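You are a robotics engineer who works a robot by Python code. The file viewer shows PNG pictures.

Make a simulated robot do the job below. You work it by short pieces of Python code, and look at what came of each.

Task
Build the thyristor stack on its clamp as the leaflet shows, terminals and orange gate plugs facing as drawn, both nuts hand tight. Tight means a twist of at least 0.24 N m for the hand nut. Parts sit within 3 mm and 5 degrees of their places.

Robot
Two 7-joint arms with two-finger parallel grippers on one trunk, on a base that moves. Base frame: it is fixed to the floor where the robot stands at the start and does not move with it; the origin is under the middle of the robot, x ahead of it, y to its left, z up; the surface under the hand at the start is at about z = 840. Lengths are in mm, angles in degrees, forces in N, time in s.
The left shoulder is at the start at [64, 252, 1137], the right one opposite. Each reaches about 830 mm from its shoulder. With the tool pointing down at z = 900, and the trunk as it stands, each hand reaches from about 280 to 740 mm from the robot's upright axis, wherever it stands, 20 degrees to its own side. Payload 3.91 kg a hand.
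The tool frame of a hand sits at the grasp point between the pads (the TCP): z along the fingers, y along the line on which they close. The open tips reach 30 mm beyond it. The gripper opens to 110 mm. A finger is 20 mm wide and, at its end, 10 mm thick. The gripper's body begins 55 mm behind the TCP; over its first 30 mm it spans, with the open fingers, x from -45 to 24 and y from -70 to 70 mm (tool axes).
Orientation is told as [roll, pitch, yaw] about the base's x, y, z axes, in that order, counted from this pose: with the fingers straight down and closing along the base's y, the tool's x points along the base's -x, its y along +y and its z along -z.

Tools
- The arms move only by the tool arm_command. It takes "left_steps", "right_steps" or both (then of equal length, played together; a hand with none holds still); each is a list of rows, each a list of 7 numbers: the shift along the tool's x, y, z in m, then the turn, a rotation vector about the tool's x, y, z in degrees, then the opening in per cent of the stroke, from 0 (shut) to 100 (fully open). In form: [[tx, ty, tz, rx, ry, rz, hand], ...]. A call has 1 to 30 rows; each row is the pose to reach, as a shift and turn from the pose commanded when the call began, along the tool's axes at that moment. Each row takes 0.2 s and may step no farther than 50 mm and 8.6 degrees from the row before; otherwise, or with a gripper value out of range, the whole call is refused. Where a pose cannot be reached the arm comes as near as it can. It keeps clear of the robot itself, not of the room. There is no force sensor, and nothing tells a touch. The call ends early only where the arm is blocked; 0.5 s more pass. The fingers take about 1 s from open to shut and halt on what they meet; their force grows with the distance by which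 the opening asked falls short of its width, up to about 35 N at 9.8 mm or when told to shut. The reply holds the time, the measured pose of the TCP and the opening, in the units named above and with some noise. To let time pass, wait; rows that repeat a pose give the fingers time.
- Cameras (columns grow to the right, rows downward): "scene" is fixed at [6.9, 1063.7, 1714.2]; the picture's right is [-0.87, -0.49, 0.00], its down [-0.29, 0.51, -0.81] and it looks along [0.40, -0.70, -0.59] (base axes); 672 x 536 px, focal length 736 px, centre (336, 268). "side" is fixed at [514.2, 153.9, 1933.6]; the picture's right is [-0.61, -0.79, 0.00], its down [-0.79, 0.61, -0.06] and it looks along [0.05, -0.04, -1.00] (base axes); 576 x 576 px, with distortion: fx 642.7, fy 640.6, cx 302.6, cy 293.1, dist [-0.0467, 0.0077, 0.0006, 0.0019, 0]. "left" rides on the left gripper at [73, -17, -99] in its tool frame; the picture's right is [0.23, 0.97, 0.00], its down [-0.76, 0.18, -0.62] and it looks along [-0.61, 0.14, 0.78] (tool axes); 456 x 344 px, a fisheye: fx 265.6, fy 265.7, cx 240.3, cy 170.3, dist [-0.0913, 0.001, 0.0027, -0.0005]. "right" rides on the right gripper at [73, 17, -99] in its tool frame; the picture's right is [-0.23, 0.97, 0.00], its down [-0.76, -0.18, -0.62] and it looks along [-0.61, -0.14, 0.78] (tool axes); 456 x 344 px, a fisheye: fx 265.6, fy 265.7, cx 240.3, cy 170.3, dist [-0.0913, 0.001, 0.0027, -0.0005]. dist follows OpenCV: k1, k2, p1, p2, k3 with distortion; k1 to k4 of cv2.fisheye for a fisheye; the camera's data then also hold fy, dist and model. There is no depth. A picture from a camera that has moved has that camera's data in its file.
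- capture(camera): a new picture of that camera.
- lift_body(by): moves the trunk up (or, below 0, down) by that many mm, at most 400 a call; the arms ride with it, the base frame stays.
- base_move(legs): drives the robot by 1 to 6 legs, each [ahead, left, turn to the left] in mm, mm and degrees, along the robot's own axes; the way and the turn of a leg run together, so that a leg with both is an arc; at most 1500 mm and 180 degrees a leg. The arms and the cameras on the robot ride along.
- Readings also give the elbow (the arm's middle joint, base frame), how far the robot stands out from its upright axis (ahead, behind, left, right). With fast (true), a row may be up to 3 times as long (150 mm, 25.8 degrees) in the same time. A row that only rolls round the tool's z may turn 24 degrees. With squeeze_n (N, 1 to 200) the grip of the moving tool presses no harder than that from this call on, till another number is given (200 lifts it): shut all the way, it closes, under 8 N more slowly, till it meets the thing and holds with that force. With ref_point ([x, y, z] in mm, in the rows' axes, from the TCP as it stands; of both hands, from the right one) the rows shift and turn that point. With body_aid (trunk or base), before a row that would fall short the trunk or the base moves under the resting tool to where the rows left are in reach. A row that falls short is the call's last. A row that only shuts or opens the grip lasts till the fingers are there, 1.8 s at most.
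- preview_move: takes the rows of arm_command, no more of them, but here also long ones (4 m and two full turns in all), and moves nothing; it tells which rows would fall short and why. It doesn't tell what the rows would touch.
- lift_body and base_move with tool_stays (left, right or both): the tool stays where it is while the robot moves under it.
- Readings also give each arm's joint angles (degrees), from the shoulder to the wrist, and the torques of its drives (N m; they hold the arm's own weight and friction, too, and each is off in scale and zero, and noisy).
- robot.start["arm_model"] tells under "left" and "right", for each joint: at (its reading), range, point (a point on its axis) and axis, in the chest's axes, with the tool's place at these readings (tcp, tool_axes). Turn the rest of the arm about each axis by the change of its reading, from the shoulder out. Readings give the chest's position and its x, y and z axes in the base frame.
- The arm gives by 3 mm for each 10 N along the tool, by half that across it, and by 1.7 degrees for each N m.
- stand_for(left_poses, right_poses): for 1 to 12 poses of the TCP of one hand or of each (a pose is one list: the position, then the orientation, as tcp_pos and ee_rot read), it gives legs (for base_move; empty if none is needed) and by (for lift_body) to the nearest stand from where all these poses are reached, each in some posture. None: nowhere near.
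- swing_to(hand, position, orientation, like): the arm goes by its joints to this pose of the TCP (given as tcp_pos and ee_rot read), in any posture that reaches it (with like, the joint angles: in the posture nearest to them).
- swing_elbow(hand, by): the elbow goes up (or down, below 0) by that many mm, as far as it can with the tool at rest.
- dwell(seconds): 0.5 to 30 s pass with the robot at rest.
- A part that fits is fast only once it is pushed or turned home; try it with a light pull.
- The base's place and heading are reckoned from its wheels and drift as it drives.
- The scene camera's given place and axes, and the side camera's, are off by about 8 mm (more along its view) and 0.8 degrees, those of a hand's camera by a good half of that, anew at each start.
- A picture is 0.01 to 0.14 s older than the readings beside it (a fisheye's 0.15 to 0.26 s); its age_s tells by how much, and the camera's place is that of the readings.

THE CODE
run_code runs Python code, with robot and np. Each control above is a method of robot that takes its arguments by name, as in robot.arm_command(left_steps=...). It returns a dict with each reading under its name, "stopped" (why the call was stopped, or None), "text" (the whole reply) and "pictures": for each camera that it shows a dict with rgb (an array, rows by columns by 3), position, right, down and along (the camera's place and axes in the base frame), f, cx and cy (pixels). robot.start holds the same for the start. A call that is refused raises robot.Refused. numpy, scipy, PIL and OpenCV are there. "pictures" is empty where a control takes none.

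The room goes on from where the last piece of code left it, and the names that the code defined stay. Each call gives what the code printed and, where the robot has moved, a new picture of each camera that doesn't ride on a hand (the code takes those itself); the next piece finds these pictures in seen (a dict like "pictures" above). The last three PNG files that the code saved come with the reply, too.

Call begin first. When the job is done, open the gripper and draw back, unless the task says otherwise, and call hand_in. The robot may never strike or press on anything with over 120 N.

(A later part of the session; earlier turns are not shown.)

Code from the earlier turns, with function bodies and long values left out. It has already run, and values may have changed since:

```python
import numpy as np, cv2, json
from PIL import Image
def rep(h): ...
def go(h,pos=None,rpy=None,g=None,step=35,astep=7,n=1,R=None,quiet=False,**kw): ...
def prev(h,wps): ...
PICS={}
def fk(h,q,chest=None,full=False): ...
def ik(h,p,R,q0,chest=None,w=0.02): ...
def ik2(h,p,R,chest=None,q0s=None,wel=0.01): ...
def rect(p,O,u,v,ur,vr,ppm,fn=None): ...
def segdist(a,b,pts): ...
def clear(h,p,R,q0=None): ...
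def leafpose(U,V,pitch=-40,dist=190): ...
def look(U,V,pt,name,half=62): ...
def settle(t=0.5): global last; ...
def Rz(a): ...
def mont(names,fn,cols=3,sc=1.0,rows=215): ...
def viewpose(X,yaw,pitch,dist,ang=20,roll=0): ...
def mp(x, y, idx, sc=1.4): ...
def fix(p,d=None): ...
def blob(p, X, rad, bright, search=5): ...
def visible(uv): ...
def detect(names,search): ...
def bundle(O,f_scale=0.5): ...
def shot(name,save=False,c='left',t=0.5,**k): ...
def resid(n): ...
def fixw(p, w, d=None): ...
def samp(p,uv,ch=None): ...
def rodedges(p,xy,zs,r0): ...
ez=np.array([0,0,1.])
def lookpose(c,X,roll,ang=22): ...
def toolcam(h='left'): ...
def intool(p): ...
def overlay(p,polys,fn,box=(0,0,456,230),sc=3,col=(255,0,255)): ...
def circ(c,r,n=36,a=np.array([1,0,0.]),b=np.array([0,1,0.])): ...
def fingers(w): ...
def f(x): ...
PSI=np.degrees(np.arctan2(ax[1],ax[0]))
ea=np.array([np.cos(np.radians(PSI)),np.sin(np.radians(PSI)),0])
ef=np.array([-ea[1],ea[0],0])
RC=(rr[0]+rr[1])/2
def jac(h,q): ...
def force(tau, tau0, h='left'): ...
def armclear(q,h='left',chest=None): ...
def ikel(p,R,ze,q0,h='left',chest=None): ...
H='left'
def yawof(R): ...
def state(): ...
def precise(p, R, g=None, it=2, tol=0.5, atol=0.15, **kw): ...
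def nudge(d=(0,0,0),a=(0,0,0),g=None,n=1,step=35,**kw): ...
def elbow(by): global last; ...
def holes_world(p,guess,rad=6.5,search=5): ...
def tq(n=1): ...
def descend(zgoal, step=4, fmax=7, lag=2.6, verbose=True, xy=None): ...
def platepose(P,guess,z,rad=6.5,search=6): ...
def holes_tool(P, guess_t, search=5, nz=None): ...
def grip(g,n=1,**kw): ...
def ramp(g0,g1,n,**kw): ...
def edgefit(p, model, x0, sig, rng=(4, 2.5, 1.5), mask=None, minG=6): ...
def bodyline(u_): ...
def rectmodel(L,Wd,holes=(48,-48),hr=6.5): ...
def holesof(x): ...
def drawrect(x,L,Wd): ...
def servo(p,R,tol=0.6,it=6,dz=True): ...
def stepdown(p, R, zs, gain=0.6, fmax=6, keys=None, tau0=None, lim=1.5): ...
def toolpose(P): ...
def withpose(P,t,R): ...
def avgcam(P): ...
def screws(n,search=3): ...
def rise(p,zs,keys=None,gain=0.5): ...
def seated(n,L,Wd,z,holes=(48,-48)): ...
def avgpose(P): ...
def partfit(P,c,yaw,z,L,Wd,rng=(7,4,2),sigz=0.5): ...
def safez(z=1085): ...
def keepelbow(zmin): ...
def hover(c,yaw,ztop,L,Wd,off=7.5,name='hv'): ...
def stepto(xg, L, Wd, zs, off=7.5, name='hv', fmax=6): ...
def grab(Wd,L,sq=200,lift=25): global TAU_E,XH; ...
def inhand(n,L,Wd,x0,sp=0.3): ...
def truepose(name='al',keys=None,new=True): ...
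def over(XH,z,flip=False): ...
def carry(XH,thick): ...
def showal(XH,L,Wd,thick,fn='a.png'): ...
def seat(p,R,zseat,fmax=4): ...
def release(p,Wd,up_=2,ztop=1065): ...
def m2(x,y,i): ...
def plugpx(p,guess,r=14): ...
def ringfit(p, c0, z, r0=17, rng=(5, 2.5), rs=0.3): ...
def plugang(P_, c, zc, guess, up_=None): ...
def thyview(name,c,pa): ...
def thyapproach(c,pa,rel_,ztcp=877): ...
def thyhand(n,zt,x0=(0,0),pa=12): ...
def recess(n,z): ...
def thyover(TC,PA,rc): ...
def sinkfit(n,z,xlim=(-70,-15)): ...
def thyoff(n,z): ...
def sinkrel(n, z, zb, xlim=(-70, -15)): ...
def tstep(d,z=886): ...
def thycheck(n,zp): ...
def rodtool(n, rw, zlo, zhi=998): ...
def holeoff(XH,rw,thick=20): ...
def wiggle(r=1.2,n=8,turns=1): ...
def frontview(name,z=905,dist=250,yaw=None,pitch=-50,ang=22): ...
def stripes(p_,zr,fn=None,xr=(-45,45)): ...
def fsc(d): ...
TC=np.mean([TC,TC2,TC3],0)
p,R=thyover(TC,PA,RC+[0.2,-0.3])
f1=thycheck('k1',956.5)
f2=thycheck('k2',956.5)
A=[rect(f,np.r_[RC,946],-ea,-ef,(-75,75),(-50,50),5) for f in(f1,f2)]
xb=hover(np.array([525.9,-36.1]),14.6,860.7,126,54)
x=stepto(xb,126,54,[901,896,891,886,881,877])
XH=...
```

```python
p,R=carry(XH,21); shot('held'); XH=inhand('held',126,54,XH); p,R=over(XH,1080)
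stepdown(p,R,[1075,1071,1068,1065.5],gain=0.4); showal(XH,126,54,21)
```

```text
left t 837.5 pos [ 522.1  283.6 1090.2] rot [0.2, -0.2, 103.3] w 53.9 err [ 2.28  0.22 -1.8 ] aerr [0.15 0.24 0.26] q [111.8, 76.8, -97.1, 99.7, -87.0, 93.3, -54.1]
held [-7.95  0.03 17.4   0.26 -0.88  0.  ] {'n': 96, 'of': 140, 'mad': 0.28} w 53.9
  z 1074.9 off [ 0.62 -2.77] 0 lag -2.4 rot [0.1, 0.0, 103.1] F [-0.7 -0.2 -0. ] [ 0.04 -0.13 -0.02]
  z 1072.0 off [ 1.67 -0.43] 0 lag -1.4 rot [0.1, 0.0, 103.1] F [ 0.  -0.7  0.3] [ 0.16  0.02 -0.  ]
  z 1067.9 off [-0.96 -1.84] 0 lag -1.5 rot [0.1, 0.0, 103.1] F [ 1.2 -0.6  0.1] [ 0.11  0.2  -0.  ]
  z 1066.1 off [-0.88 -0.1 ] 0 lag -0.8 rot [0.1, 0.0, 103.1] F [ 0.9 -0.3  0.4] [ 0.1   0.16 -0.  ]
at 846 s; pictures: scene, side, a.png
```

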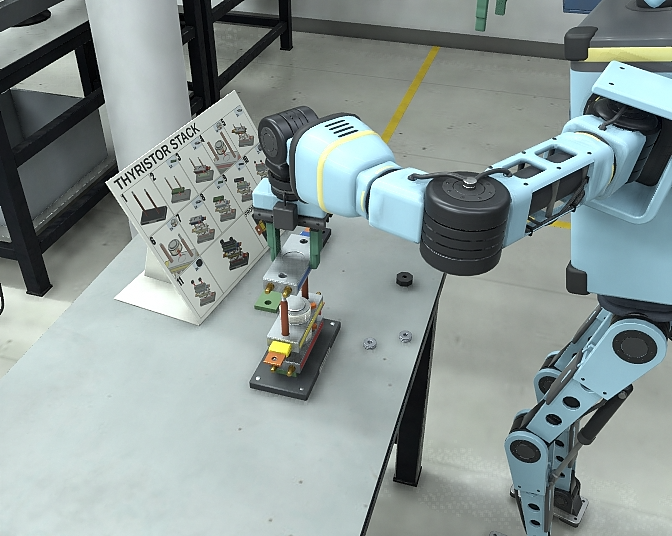

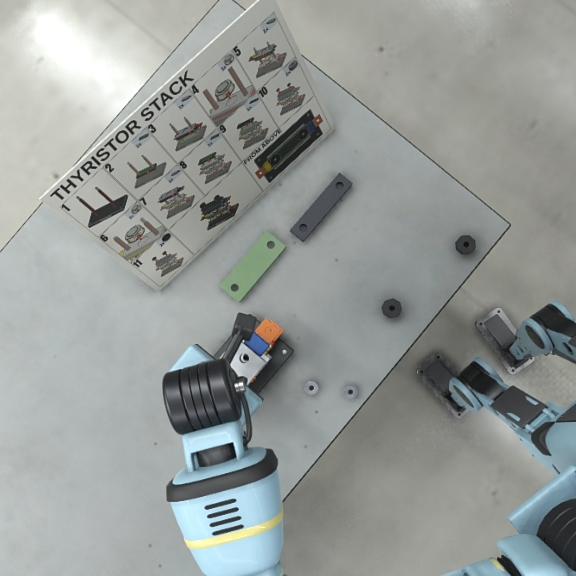

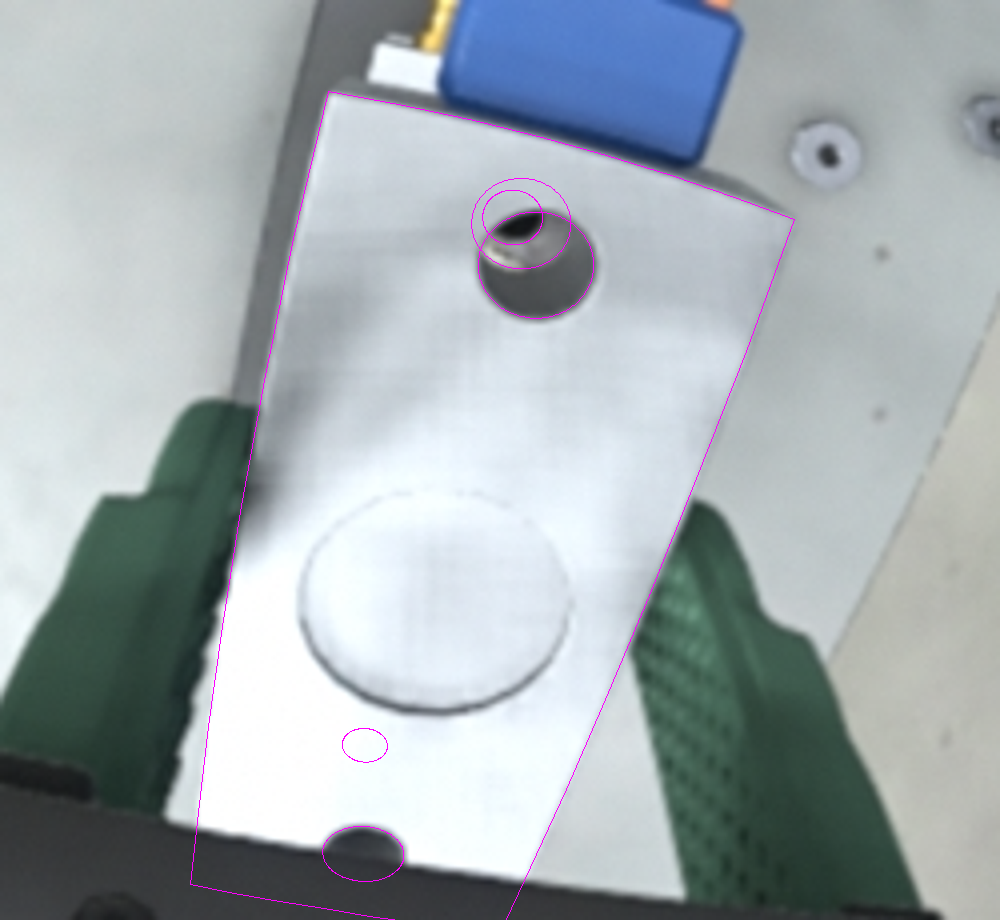

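```python
hit=stepdown(p,R,[1063,1060,1057,1052,1047,1044,1041,1038,1035,1031,1026],gain=0.25,fmax=5)
ok=False
if not hit: ok=seat(p,R,996.2)
print(ok,inhand('al',126,54,XH)); showal(XH,126,54,21)
```

```text
z 1063.4 off [-0.76 -0.19] 0 lag -0.4 rot [0.1, 0.0, 103.1] F [0.6 0.9 0.2] [-0.15  0.12 -0.03]
  z 1059.1 off [0.2  1.24] 0 lag -1.3 rot [0.1, 0.0, 103.1] F [0.5 0.3 0.1] [-0.06  0.09 -0.03]
  z 1057.0 off [-0.61  0.5 ] 0 lag -1.3 rot [0.1, 0.0, 103.1] F [0.  0.5 0.1] [-0.08  0.03 -0.03]
  z 1051.8 off [-0.73 -0.75] 0 lag -1.5 rot [0.1, 0.0, 103.1] F [ 0.9  0.  -0.3] [-0.    0.2  -0.01]
  z 1047.6 off [0.22 1.1 ] 0 lag -0.8 rot [0.1, 0.0, 103.1] F [1.  0.3 0.5] [-0.05  0.19 -0.04]
  z 1044.7 off [-0.03 -0.88] 0 lag -0.1 rot [0.1, 0.0, 103.1] F [ 1.5 -0.2  0.2] [ 0.07  0.3  -0.02]
  z 1040.8 off [-0.36 -0.22] 0 lag -0.3 rot [0.1, 0.0, 103.1] F [ 1.6 -0.4  0.2] [0.06 0.3  0.  ]
  z 1037.0 off [0.53 0.86] 0 lag -1.3 rot [0.1, 0.0, 103.1] F [ 1.9  0.2 -0.1] [-0.03  0.35 -0.02]
  z 1035.8 off [ 0.31 -0.21] 0 lag -0.5 rot [0.1, 0.0, 103.1] F [1.6 0.1 0.6] [ 0.02  0.31 -0.02]
  z 1031.3 off [0.42 0.22] 0 lag -0.2 rot [0.1, -0.1, 103.0] F [2.3 0.7 0.3] [ 0.13  0.63 -0.01]
  z 1026.6 off [-0.16  0.28] 0 lag 0.4 rot [0.1, 0.0, 103.0] F [ 3.6 -0.5 -0.2] [ 0.05  0.84 -0.02]
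  z 1014.7 off [-0.26 -0.54] 0 lag -1.6 rot [0.1, 0.0, 103.1] F [ 1.3  0.3 -0.3] [0.   0.09 0.02]
  z 1008.5 off [-0.03 -0.39] 0 lag -0.9 rot [0.1, 0.0, 103.1] F [ 2.1  0.2 -0.1] [0.03 0.25 0.04]
  z 1002.5 off [ 0.29 -1.05] 0 lag -0.6 rot [0.1, -0.1, 103.0] F [ 1.7  2.6 -0.2] [-0.    0.17  0.02]
  z 999.6 off [0.3  0.28] 0 lag -0.7 rot [0.1, 0.0, 103.1] F [ 2.6 -0.1  0.1] [0.04 0.34 0.01]
  z 997.8 off [1.63 0.31] 0 lag -1.1 rot [0.1, 0.0, 103.0] F [-0.6  0.3 -0.3] [-0.07 -0.06 -0.03]
  z 997.6 off [ 0.55 -0.17] 0 lag -0.2 rot [0.1, 0.0, 103.1] F [-0.7  1.   0.1] [-0.17 -0.11  0.01]
  z 995.9 off [-1.13  0.07] 0 lag 0.5 rot [0.0, 0.0, 103.1] F [2.6 0.8 2.5] [-0.08  0.25 -0.  ]
  z 995.8 off [-1.  0.] 0 lag 2.0 rot [0.0, 0.0, 103.1] F [0.2 0.8 6.6] [-0.08  0.   -0.01]
CONTACT
stopped at 995.7533659738028 expected 996.2
al [-7.94  0.07 17.43  0.19 -0.9   0.  ] {'n': 87, 'of': 140, 'mad': 0.21} w 53.9
True [-7.94  0.07 17.43  0.19 -0.9   0.  ]
at 881 s; pictures: scene, side, a.png
```

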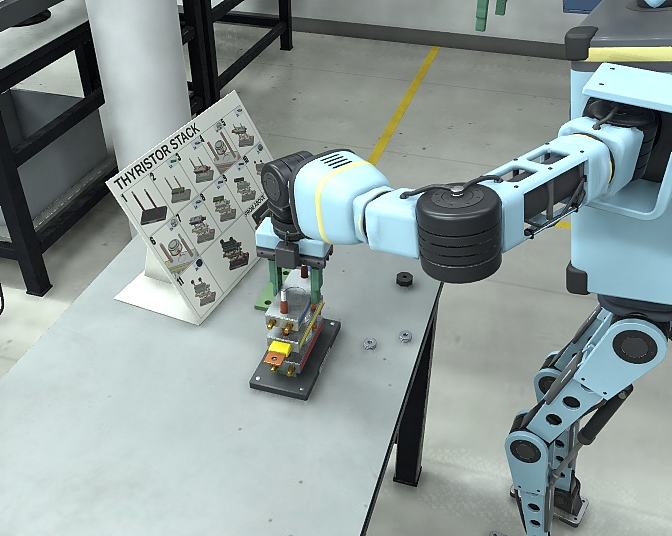

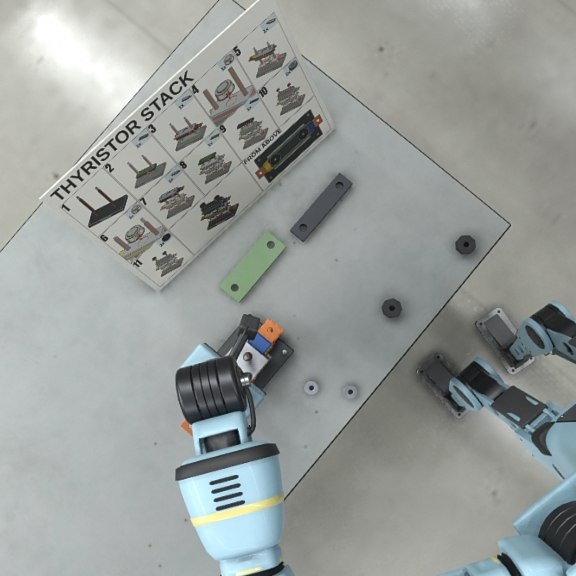

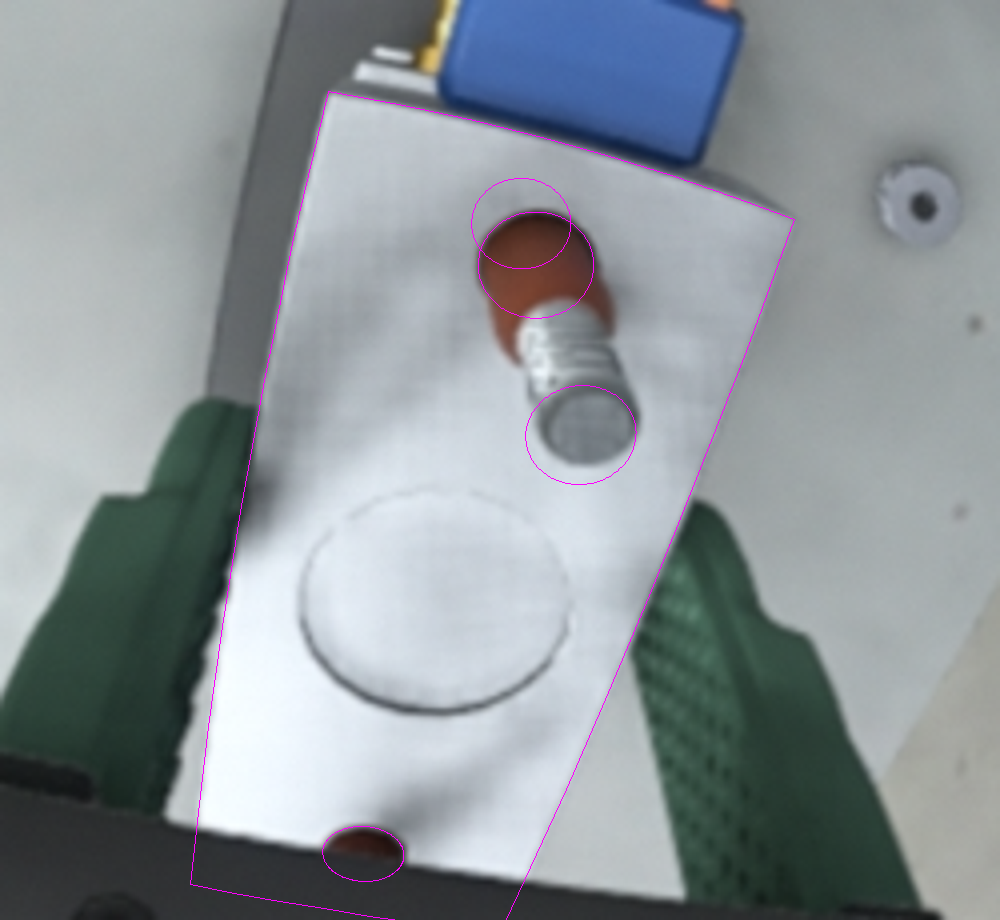

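```python
release(p,54,up_=1.5,ztop=1070)
safez(1085); go(H,[640,157,1085],[0,0,102.8],quiet=True)
xg=hover(np.array([648.3,156.8]),102.8,850,126,44,off=0); xg[2]=850
x=stepto(xg,126,44,[892,886,881,876.5,872.7],off=0); state()
```

```text
width 65.0 [519.5 284.7 993.3] [0.0, 0.0, 103.1]
  z 999.9 off [-0.72 -1.67] 0 F [-1.2  0.1 -0.1]
  z 1010.1 off [-0.63 -0.31] 0 F [-3.4  0.9  0.7]
  z 1034.5 off [0.14 0.63] 0 F [-5.1  1.   0. ]
  z 1069.9 off [1.07 0.81] 1 F [-5.8  1.4 -0.2]
far [647.66 156.91 847.88 102.74  -0.     0.  ] {'n': 139, 'of': 140, 'mad': 0.19}
near [647.88 157.47 848.65 102.71  -0.     0.  ] {'n': 136, 'of': 140, 'mad': 0.25} in tool [-3.19  0.2  50.48]
clr 56 elbow [383.8, 263.2, 1200.4] chest z 1246.8
  z 891.5 part in tool [-1.16 -0.2  43.74] dyaw 0.29 {'n': 137, 'of': 140, 'mad': 0.22} F [ 0.2 -0.1  0.6]
  z 887.1 part in tool [-1.05 -0.12 38.45] dyaw 0.28 {'n': 137, 'of': 140, 'mad': 0.28} F [-0.2  0.3  0.7]
  z 880.4 part in tool [ 0.1  -0.55 31.68] dyaw -0.2 {'n': 137, 'of': 140, 'mad': 0.27} F [-0.3 -0.2  1. ]
  z 877.0 part in tool [ 0.49  0.36 28.05] dyaw -0.2 {'n': 138, 'of': 140, 'mad': 0.3} F [ 1.2 -0.2  0.6]
  z 872.2 part in tool [-0.21 -0.14 23.18] dyaw -0.23 {'n': 125, 'of': 140, 'mad': 0.3} F [ 1.3 -0.5  0.3]
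clr 37 elbow [381.9, 260.7, 1183.2] chest z 1246.8
at 908 s; pictures: scene, side, a.png
```

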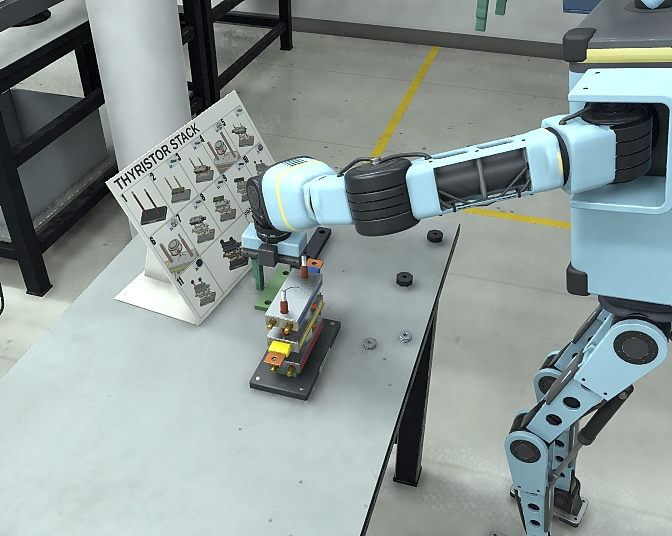

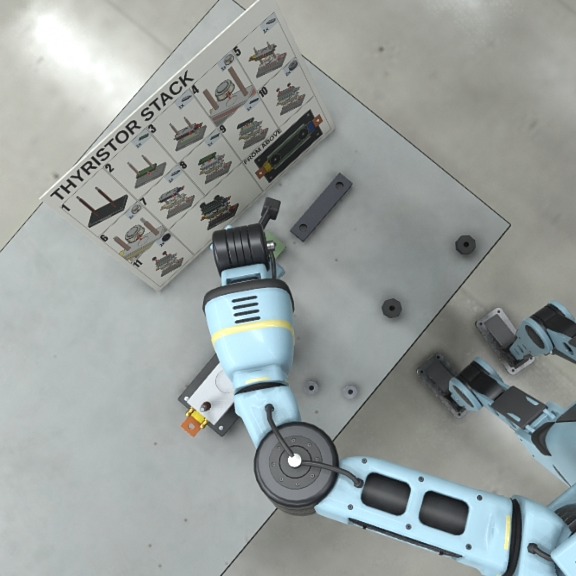

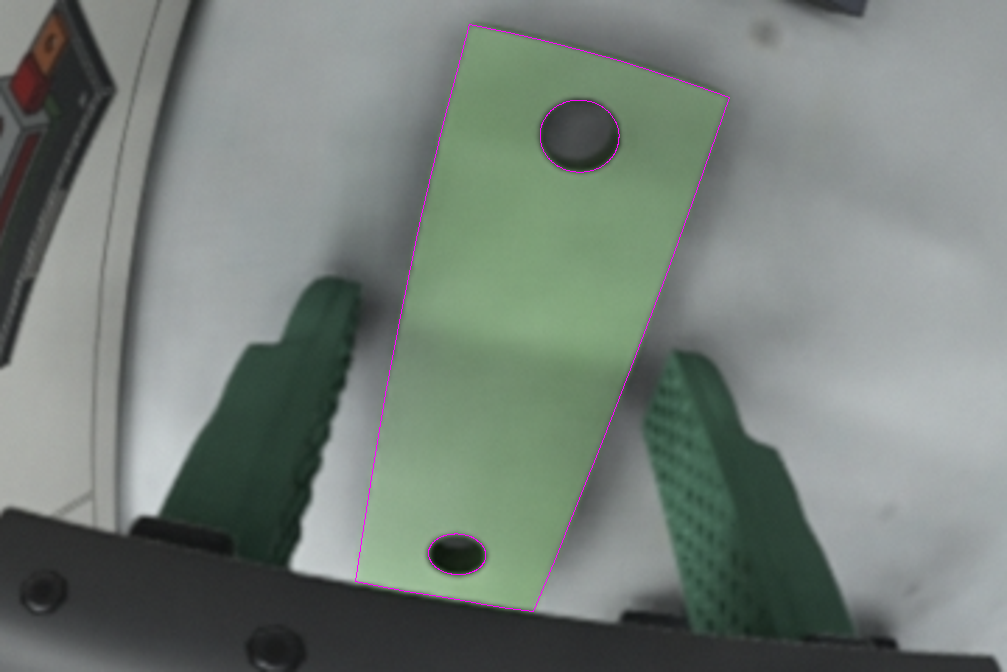

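```python
ZG=avgpose(PICS['hv'])[0][2]
grab(44,126,sq=30); XH=inhand('held',126,44,[0,0,23,0,0,0],sp=0.1)
p,R=carry(XH,10); shot('held'); XH=inhand('held',126,44,XH,sp=0.1); p,R=over(XH,1080)
stepdown(p,R,[1070,1066,1063,1060],gain=0.4,keys=['sFR']); showal(XH,126,44,10)
```

```text
width 43.6 [647.2 156.4 871.5] [0.0, -0.1, 102.5]
width 43.2 [647.2 156.4 871.5] [0.0, -0.1, 102.5]
held [-0.27  0.26 23.71 -0.26 -0.72 -0.  ] {'n': 109, 'of': 140, 'mad': 0.19} w 43.2
left t 918.1 pos [ 519.9  287.4 1090.7] rot [0.0, 0.0, 102.5] w 43.2 err [ 1.83 -3.38 -1.3 ] aerr [ 0.   -0.   -0.01] q [114.0, 78.0, -98.3, 99.9, -86.8, 93.4, -55.7]
held [ 0.15  0.29 23.   -0.09 -0.39 -0.  ] {'n': 113, 'of': 140, 'mad': 0.16} w 43.2
  z 1070.1 off [ 1.88 -1.42] 0 lag -0.6 rot [0.0, -0.1, 102.5] F [ 1.1 -0.4 -0.3] [0.09 0.21 0.01]
  z 1066.6 off [-0.29 -1.47] 0 lag -0.0 rot [0.0, -0.1, 102.5] F [-0.3  0.3 -0.4] [-0.1  -0.05  0.  ]
  z 1062.4 off [-0.24 -2.09] 0 lag -0.6 rot [0.0, -0.1, 102.5] F [ 2.2 -0.2 -0.4] [ 0.03  0.43 -0.  ]
  z 1059.5 off [ 0.43 -0.85] 0 lag -1.2 rot [0.0, -0.1, 102.5] F [ 0.1  0.  -0.2] [-0.01  0.06 -0.02]
at 927 s; pictures: scene, side, a.png
```

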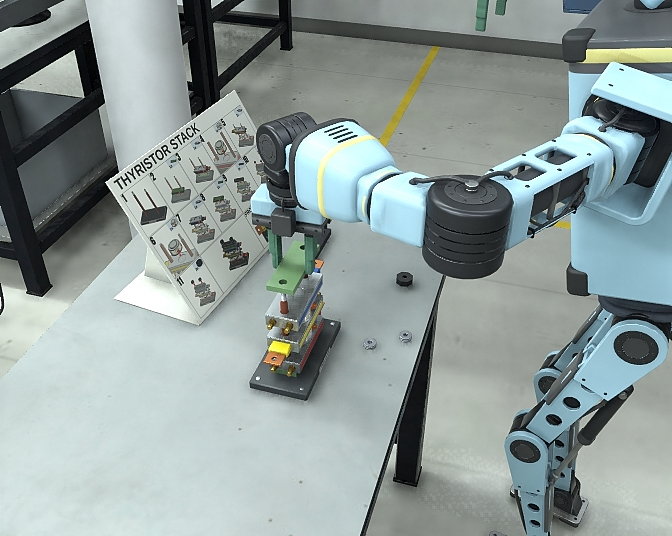

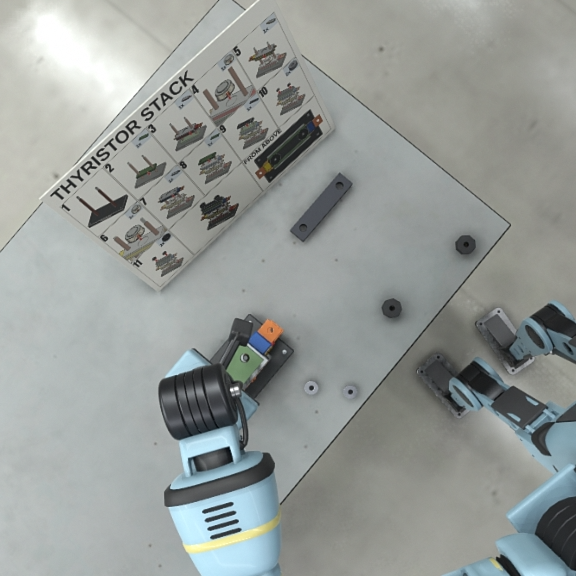

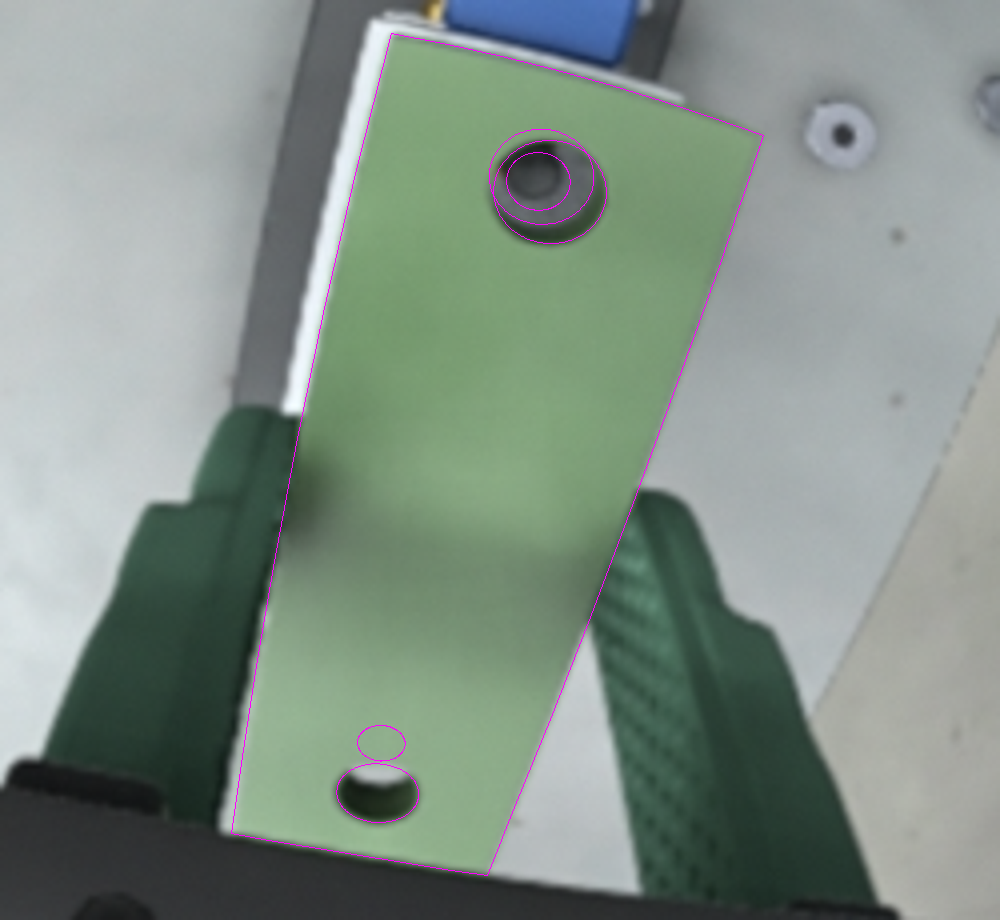

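```python
hit=stepdown(p,R,[1057,1054,1051,1046,1041,1038,1035,1032,1029,1025],gain=0.25,fmax=5,keys=[])
ok=False
if not hit: ok=seat(p,R,979.5+32.3)
print(ok,inhand('al',126,44,XH,sp=0.1)); showal(XH,126,44,10)
if ok: release(p,44,up_=1.5,ztop=1070)
```

```text
z 1058.2 off [-0.04  0.11] 0 lag 0.1 rot [0.0, -0.1, 102.5] F [ 0.7 -0.6  0.9] [0.11 0.24 0.02]
  z 1054.1 off [-0.14  0.36] 0 lag 0.2 rot [0.0, -0.1, 102.5] F [ 1.4 -0.7 -0.1] [ 0.12  0.26 -0.01]
  z 1050.7 off [-0.81 -0.92] 0 lag -0.1 rot [0.0, -0.1, 102.5] F [ 0.6 -0.   0.1] [-0.02  0.1   0.01]
  z 1045.3 off [-0.68 -0.96] 0 lag -0.8 rot [0.0, 0.0, 103.0] F [ 2.4 -0.7 -0.3] [ 0.14  0.46 -0.01]
  z 1041.4 off [ 0.21 -0.08] 0 lag -0.5 rot [0.0, 0.0, 103.0] F [ 2.1 -0.5 -0.3] [ 0.11  0.41 -0.01]
  z 1038.5 off [-1.37  0.43] 0 lag 0.0 rot [-0.1, 0.0, 102.4] F [ 2.3 -0.6  0.1] [ 0.11  0.44 -0.02]
  z 1034.5 off [0.24 0.5 ] 0 lag -0.5 rot [-0.1, 0.0, 102.4] F [ 1.6 -0.5 -0. ] [ 0.08  0.29 -0.02]
  z 1031.7 off [ 0.32 -0.48] 0 lag -0.8 rot [-0.1, 0.0, 102.4] F [ 1.5 -0.3 -0.1] [0.05 0.29 0.  ]
  z 1029.3 off [-0.9 -0.4] 0 lag -0.5 rot [-0.1, 0.0, 102.4] F [ 2.5 -0.2 -0.2] [ 0.03  0.47 -0.02]
  z 1025.0 off [-0.08  0.47] 0 lag -0.5 rot [0.0, -0.1, 102.9] F [ 1.9 -1.2  0.1] [ 0.23  0.36 -0.  ]
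  z 1021.4 off [-0.23 -0.08] 0 lag -0.6 rot [0.0, -0.1, 102.9] F [-0.7  0.3 -0.2] [-0.06 -0.08  0.01]
  z 1017.3 off [-0.96  0.41] 0 lag -1.2 rot [0.0, -0.1, 102.9] F [ 0.4 -0.1  0.2] [0.02 0.06 0.01]
  z 1015.2 off [ 0.89 -0.84] 0 lag -0.3 rot [0.0, -0.1, 102.9] F [ 0.6 -0.1  0.2] [-0.01  0.08 -0.02]
  z 1011.9 off [ 0.11 -0.49] 0 lag -0.7 rot [0.0, 0.0, 102.4] F [1.5 1.1 0.6] [-0.05  0.19 -0.03]
  z 1011.4 off [ 0.32 -0.38] 0 lag -0.0 rot [0.0, 0.0, 102.9] F [-0.4  0.2  0.9] [-0.08 -0.16  0.02]
  z 1011.4 off [ 0.33 -0.48] 0 lag 1.6 rot [0.0, 0.0, 102.9] F [-1.6  0.7  5.8] [-0.13 -0.25 -0.02]
CONTACT
stopped at 1011.3809069222959 expected 1011.8
al [ 0.19  0.14 22.74 -0.05 -0.38 -0.  ] {'n': 104, 'of': 140, 'mad': 0.12} w 43.2
True [ 0.19  0.14 22.74 -0.05 -0.38 -0.  ]
width 57.5 [ 517.2  292.4 1010.5] [0.0, 0.0, 102.4]
  z 1018.0 off [ 0.57 -0.49] 0 F [-1.8  0.   0.5]
  z 1026.6 off [-0.44  0.1 ] 0 F [-1.9 -0.1  0.3]
  z 1050.8 off [0.2  0.25] 0 F [-2.6  0.6  0.6]
  z 1070.3 off [ 0.03 -0.98] 0 F [-4.2  1.1  0.5]
at 967 s; pictures: scene, side, a.png
```

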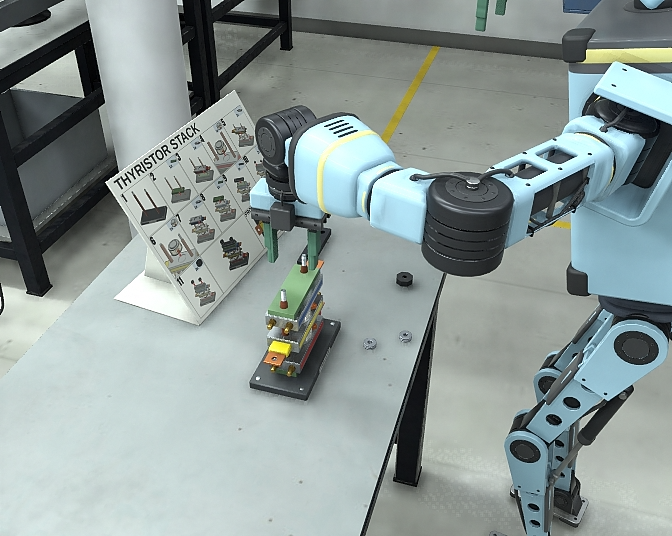

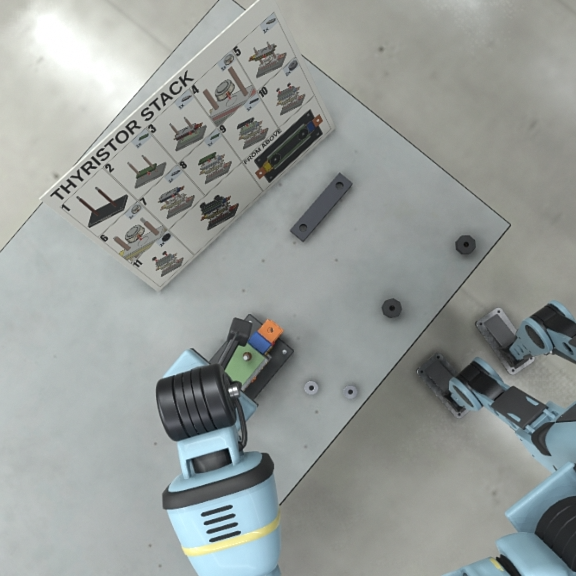

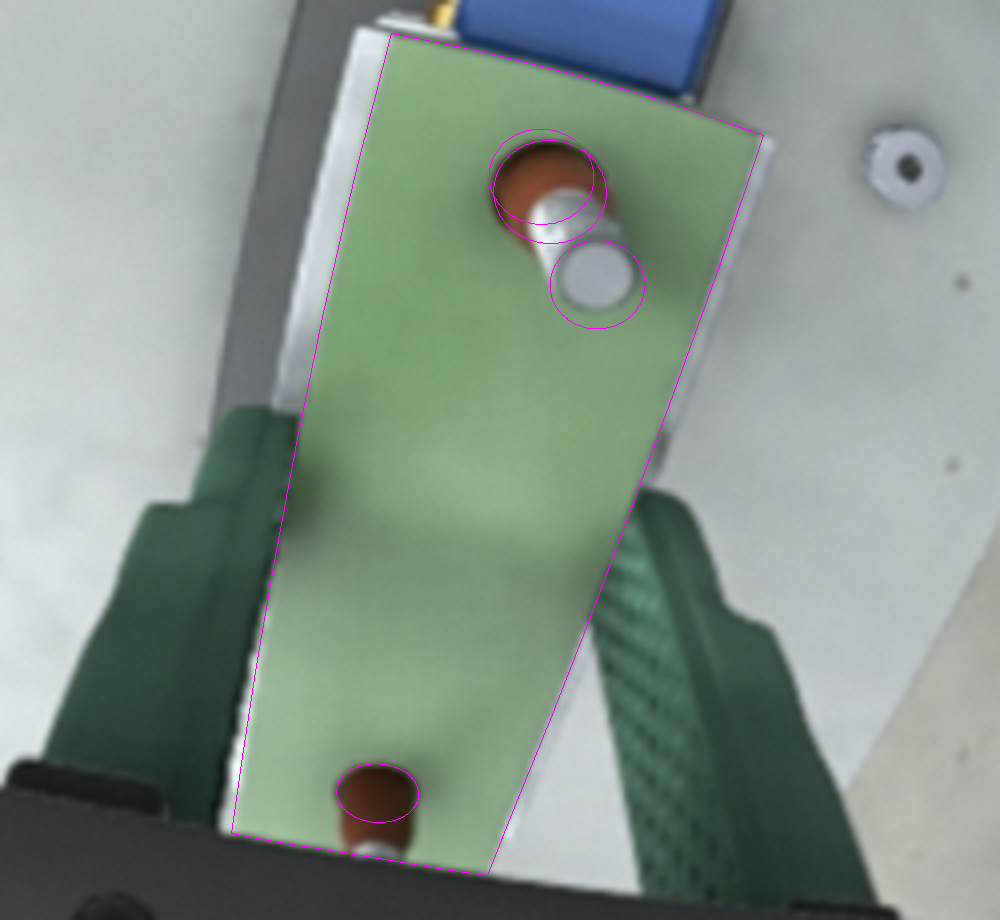

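```python
safez(1085); go(H,[650,1,1085],[0,0,102],g=42,quiet=True); go(H,[658,1,960],quiet=True); keepelbow(1225); P=shot('hv'); f_=avgcam(P)
hw=holes_world(f_,[[668,-45.9,853],[647.9,48.1,853]],6.5,5); print(hw,np.linalg.norm(hw[0]-hw[1]))
a=Rz(102)[:,0]; b=np.cross(ez,a); im=rect(f_,hw.mean(0),a,b,(-80,80),(-30,30),7); Image.fromarray(np.clip((im/255.)**0.6*255,0,255).astype('uint8')).save('a.png')
for L,Wd in((130,30),(132,30),(128,30),(130,28)):
    print(L,Wd,edgefit(f_,rectmodel(L,Wd),[657.9,1.1,853,102,0,0],[5,5,3,4,0.01,0.01],rng=(5,3,2)))
```

```text
[[666.72 -45.48 853.  ]
 [647.28  48.67 853.  ]] 96.1337237694873
130 30 (array([657.68,   0.85, 854.11, 102.17,  -0.  ,   0.  ]), {'n': 138, 'of': 140, 'mad': 0.24})
132 30 (array([657.51,   1.16, 852.86, 102.17,  -0.  ,  -0.  ]), {'n': 138, 'of': 140, 'mad': 0.19})
128 30 (array([657.56,   1.18, 853.18, 102.24,  -0.  ,  -0.  ]), {'n': 126, 'of': 140, 'mad': 0.24})
130 28 (array([658.61,   0.33, 855.46, 102.3 ,  -0.  ,  -0.  ]), {'n': 122, 'of': 140, 'mad': 0.34})
at 972 s; pictures: scene, side, a.png
```

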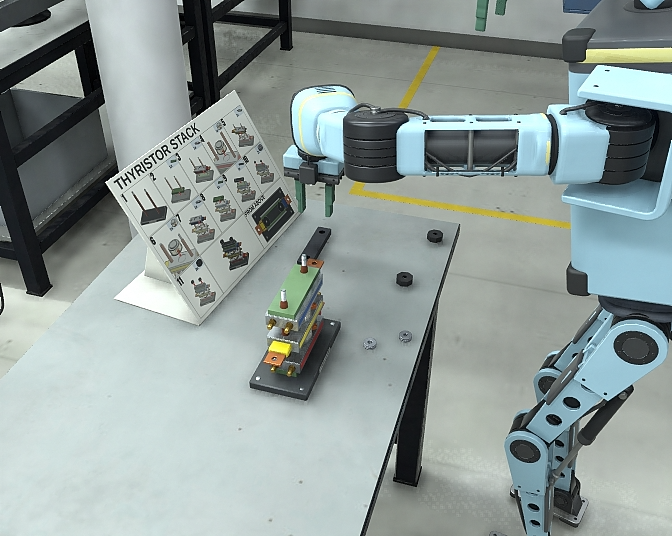

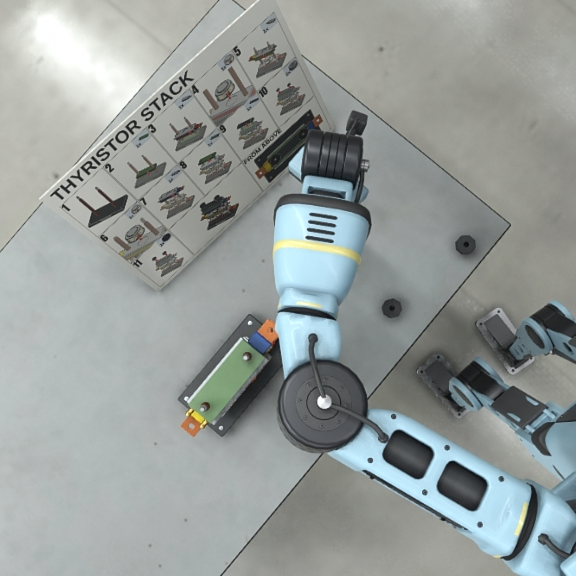

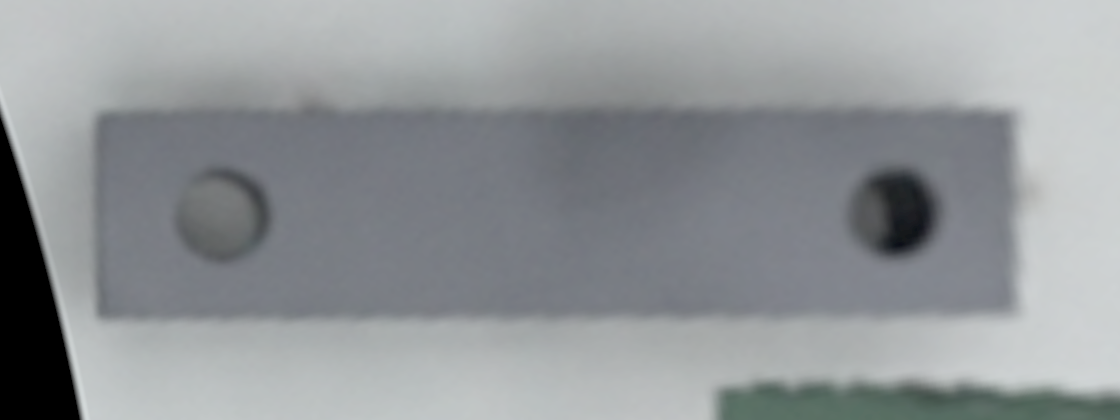

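```python
xg=hover(np.array([657.5,1.1]),102.2,852.5,132,30,off=0); xg[2]=852.5
x=stepto(xg,132,30,[893,887,882,877,873],off=0); state()
if x is not None:
    ZG=avgpose(PICS['hv'])[0][2]
    grab(30,132,sq=200); XH=inhand('held',132,30,[0,0,ZG-852.5,0,0,0],sp=0.1); print(ZG)
    overlay(intool(PICS['held']),drawrect(XH,132,30),'a.png',(100,0,400,240),3.5)
```

```text
far [657.84   1.63 853.84 102.24  -0.    -0.  ] {'n': 139, 'of': 140, 'mad': 0.12}
near [657.68   1.9  852.89 102.3   -0.    -0.  ] {'n': 136, 'of': 140, 'mad': 0.21} in tool [-2.33 -1.3  48.15]
clr 137 elbow [434.1, 183.1, 1191.8] chest z 1247.4
  z 893.4 part in tool [-0.36  0.2  39.95] dyaw 0.0 {'n': 139, 'of': 140, 'mad': 0.29} F [-1.3  0.8  1.2]
  z 887.3 part in tool [-0.47 -0.07 33.25] dyaw -0.01 {'n': 140, 'of': 140, 'mad': 0.3} F [-0.6  0.   0.8]
  z 881.0 part in tool [-0.46 -0.08 27.93] dyaw -0.02 {'n': 128, 'of': 140, 'mad': 0.25} F [ 0.1 -0.2  0.5]
  z 877.5 part in tool [-0.29 -0.06 23.36] dyaw -0.03 {'n': 125, 'of': 140, 'mad': 0.27} F [ 0.2 -0.3  0.9]
  z 872.7 part in tool [-0.27 -0.07 18.71] dyaw -0.05 {'n': 120, 'of': 140, 'mad': 0.29} F [-0.1  0.1  1. ]
clr 125 elbow [428.9, 176.2, 1174.5] chest z 1247.4
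width 29.9 [658.8   2.4 872.4] [0.2, -0.1, 102.4]
width 29.5 [658.8   2.4 872.4] [0.2, -0.1, 102.4]
held [-0.15 -0.1  18.66 -0.21  0.93  0.  ] {'n': 106, 'of': 140, 'mad': 0.16} w 29.5
872.722158194061
at 991 s; pictures: scene, side, a.png
```

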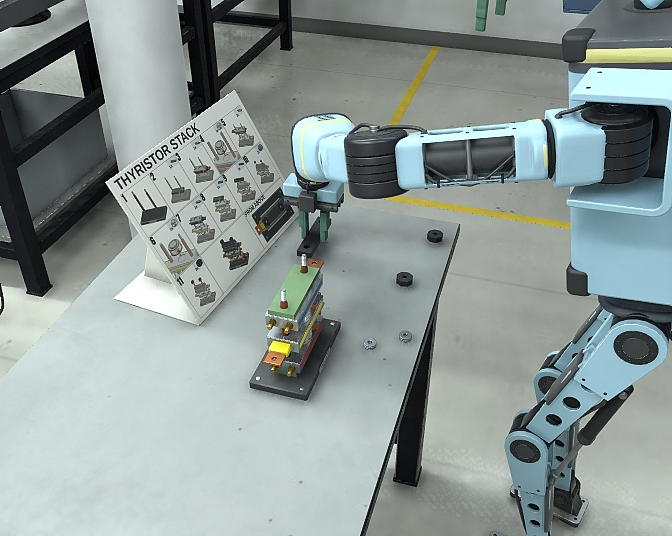

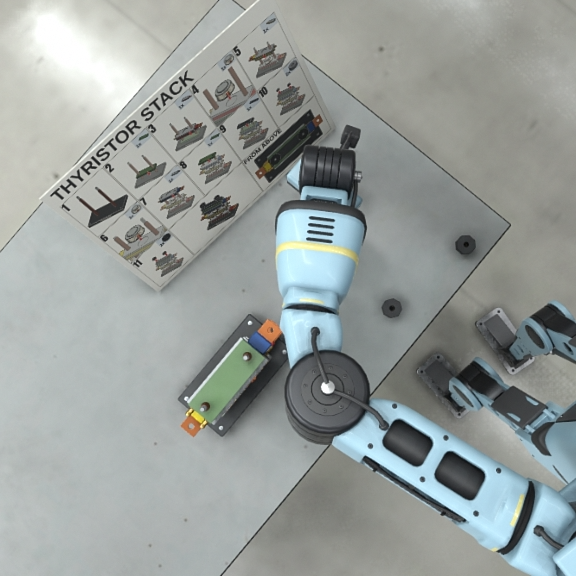

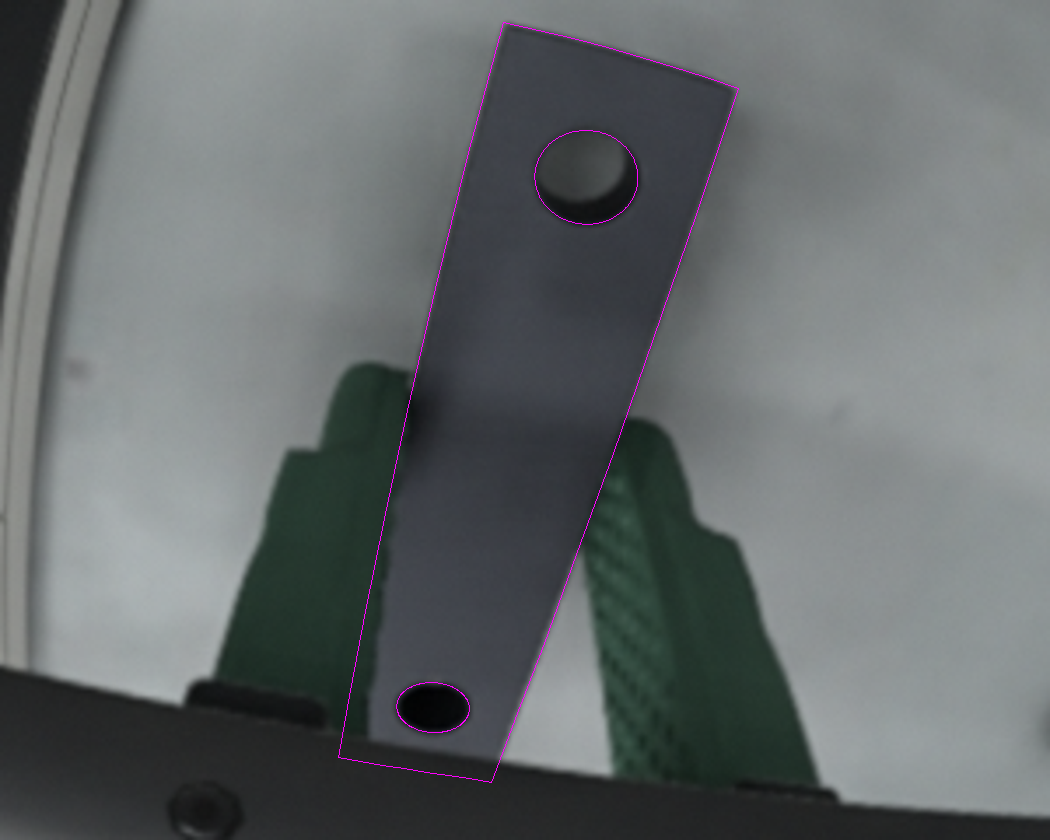

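```python
p,R=carry(XH,14); shot('held'); XH=inhand('held',132,30,XH,sp=0.1); p,R=over(XH,1080)
stepdown(p,R,[1070,1066,1063,1060],gain=0.4,keys=[]); showal(XH,132,30,14)
```

```text
left t 996.2 pos [ 515.7  289.6 1090.9] rot [0.1, -0.1, 102.4] w 29.5 err [-1.99 -1.22 -1.1 ] aerr [ 0.08  0.12 -0.16] q [112.4, 78.2, -96.8, 100.0, -87.0, 93.9, -56.0]
held [-0.29 -0.01 19.23 -0.1   0.41  0.  ] {'n': 111, 'of': 140, 'mad': 0.2} w 29.5
  z 1069.8 off [-0.74 -1.93] 0 lag -1.4 rot [0.3, -0.1, 102.9] F [ 0.9 -0.4 -0.3] [0.11 0.16 0.01]
  z 1066.8 off [ 0.33 -2.47] 0 lag -0.6 rot [0.4, -0.1, 102.8] F [-0.1  0.2 -0. ] [-0.04 -0.01 -0.02]
  z 1062.3 off [ 1.13 -0.94] 0 lag -1.3 rot [-0.3, 0.4, 102.9] F [ 1.2 -0.5 -0.2] [0.09 0.23 0.  ]
  z 1059.8 off [-0.91 -0.85] 0 lag -1.5 rot [-0.2, -0.3, 102.3] F [ 1.1 -0.5 -0.2] [ 0.13  0.22 -0.02]
at 1006 s; pictures: scene, side, a.png
```

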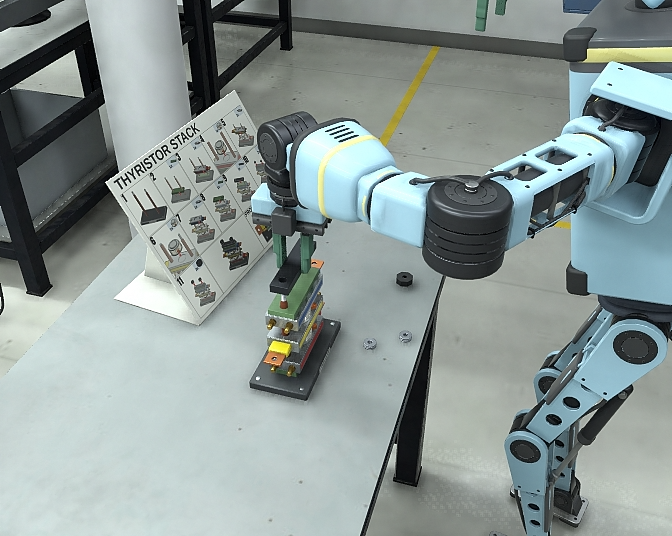

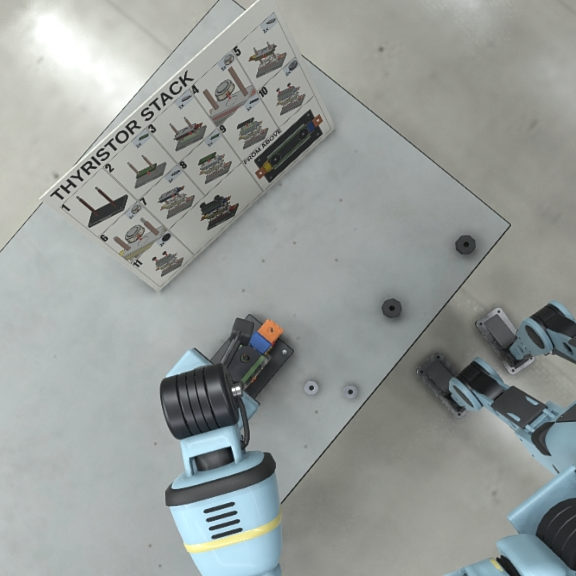

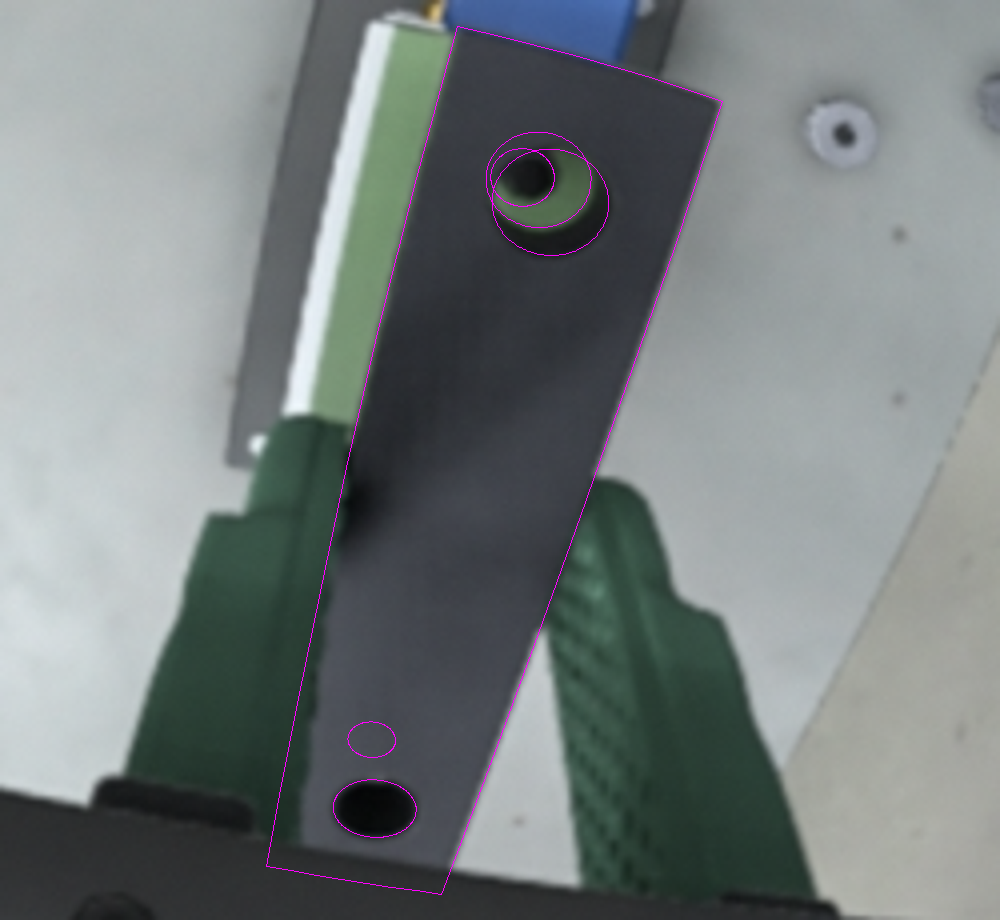

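```python
hit=stepdown(p,R,[1057,1054,1051,1046,1041,1038,1035,1032],gain=0.25,fmax=5,keys=[])
ok=False
if not hit: ok=seat(p,R,989.3+32.6)
print(ok,inhand('al',132,30,XH,sp=0.1)); showal(XH,132,30,14); PICS['barseat']=PICS['al']
if ok: release(p,30,up_=1.5,ztop=1070)
```

```text
z 1057.3 off [ 0.56 -0.09] 0 lag -1.1 rot [0.3, -0.1, 102.7] F [0.9 0.7 0.1] [-0.13  0.16 -0.01]
  z 1055.8 off [0.6  0.37] 0 lag 0.6 rot [-0.3, 0.3, 102.8] F [ 0.4  0.5 -0.1] [-0.1   0.07 -0.01]
  z 1049.0 off [ 0.95 -0.14] 0 lag -1.4 rot [0.1, 0.1, 102.5] F [0.4 0.4 0. ] [-0.09  0.07 -0.01]
  z 1047.2 off [-0.5  -0.29] 0 lag -0.2 rot [0.1, 0.2, 102.5] F [ 1.7 -0.   0.2] [ 0.01  0.33 -0.01]
  z 1041.5 off [0.3  0.47] 0 lag 0.1 rot [0.1, 0.2, 102.5] F [ 3.1 -0.  -0.6] [-0.01  0.54 -0.01]
  z 1037.4 off [0.6  0.83] 0 lag -0.5 rot [0.2, 0.3, 103.0] F [-0.5  0.6 -0.2] [-0.07 -0.11  0.02]
  z 1036.1 off [ 0.3  -0.92] 0 lag 0.6 rot [0.2, 0.3, 103.0] F [-1.   0.7  0.1] [-0.12 -0.21  0.  ]
  z 1031.2 off [-1.56  0.75] 0 lag -0.2 rot [0.1, 0.1, 102.5] F [ 0.8 -0.  -0. ] [-0.01  0.1   0.02]
  z 1028.6 off [-0.77 -0.3 ] 1 lag 0.5 rot [0.1, 0.1, 102.5] F [ 0.5  0.1 -0. ] [-0.01  0.09 -0.  ]
  z 1025.0 off [-0.42  0.39] 1 lag 0.0 rot [0.1, 0.1, 102.5] F [-0.8 -0.6  0.2] [-0.01 -0.15  0.02]
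  z 1022.7 off [0.05 0.35] 1 lag -1.1 rot [0.3, -0.3, 102.5] F [-0.2  0.7 -0.7] [-0.03  0.11  0.04]
  z 1022.1 off [-1.14  0.04] 1 lag -1.2 rot [-0.3, 0.0, 102.6] F [-0.8  1.8  0.4] [-0.09 -0.15 -0.  ]
  z 1022.6 off [-1.03 -0.96] 1 lag 0.5 rot [-0.1, 0.0, 102.8] F [2.2 0.9 3.6] [0.1  0.24 0.01]
  z 1022.6 off [-0.78 -0.92] 1 lag 3.2 rot [0.0, 0.0, 102.8] F [0.8 0.7 8. ] [0.11 0.18 0.03]
CONTACT
stopped at 1022.6229225861489 expected 1021.9
al [-0.11 -0.02 18.98 -0.18  0.46  0.  ] {'n': 94, 'of': 140, 'mad': 0.12} w 29.5
True [-0.11 -0.02 18.98 -0.18  0.46  0.  ]
width 41.1 [ 518.2  291.  1020.6] [0.2, -0.1, 102.8]
  z 1026.1 off [-0.82 -1.3 ] 0 F [-0.7 -0.5  0.3]
  z 1038.5 off [ 1.13 -0.19] 0 F [-1.3  0.7  0.1]
  z 1069.9 off [-0.66  1.08] 0 F [-3.   0.5 -0.2]
at 1041 s; pictures: scene, side, a.png
```

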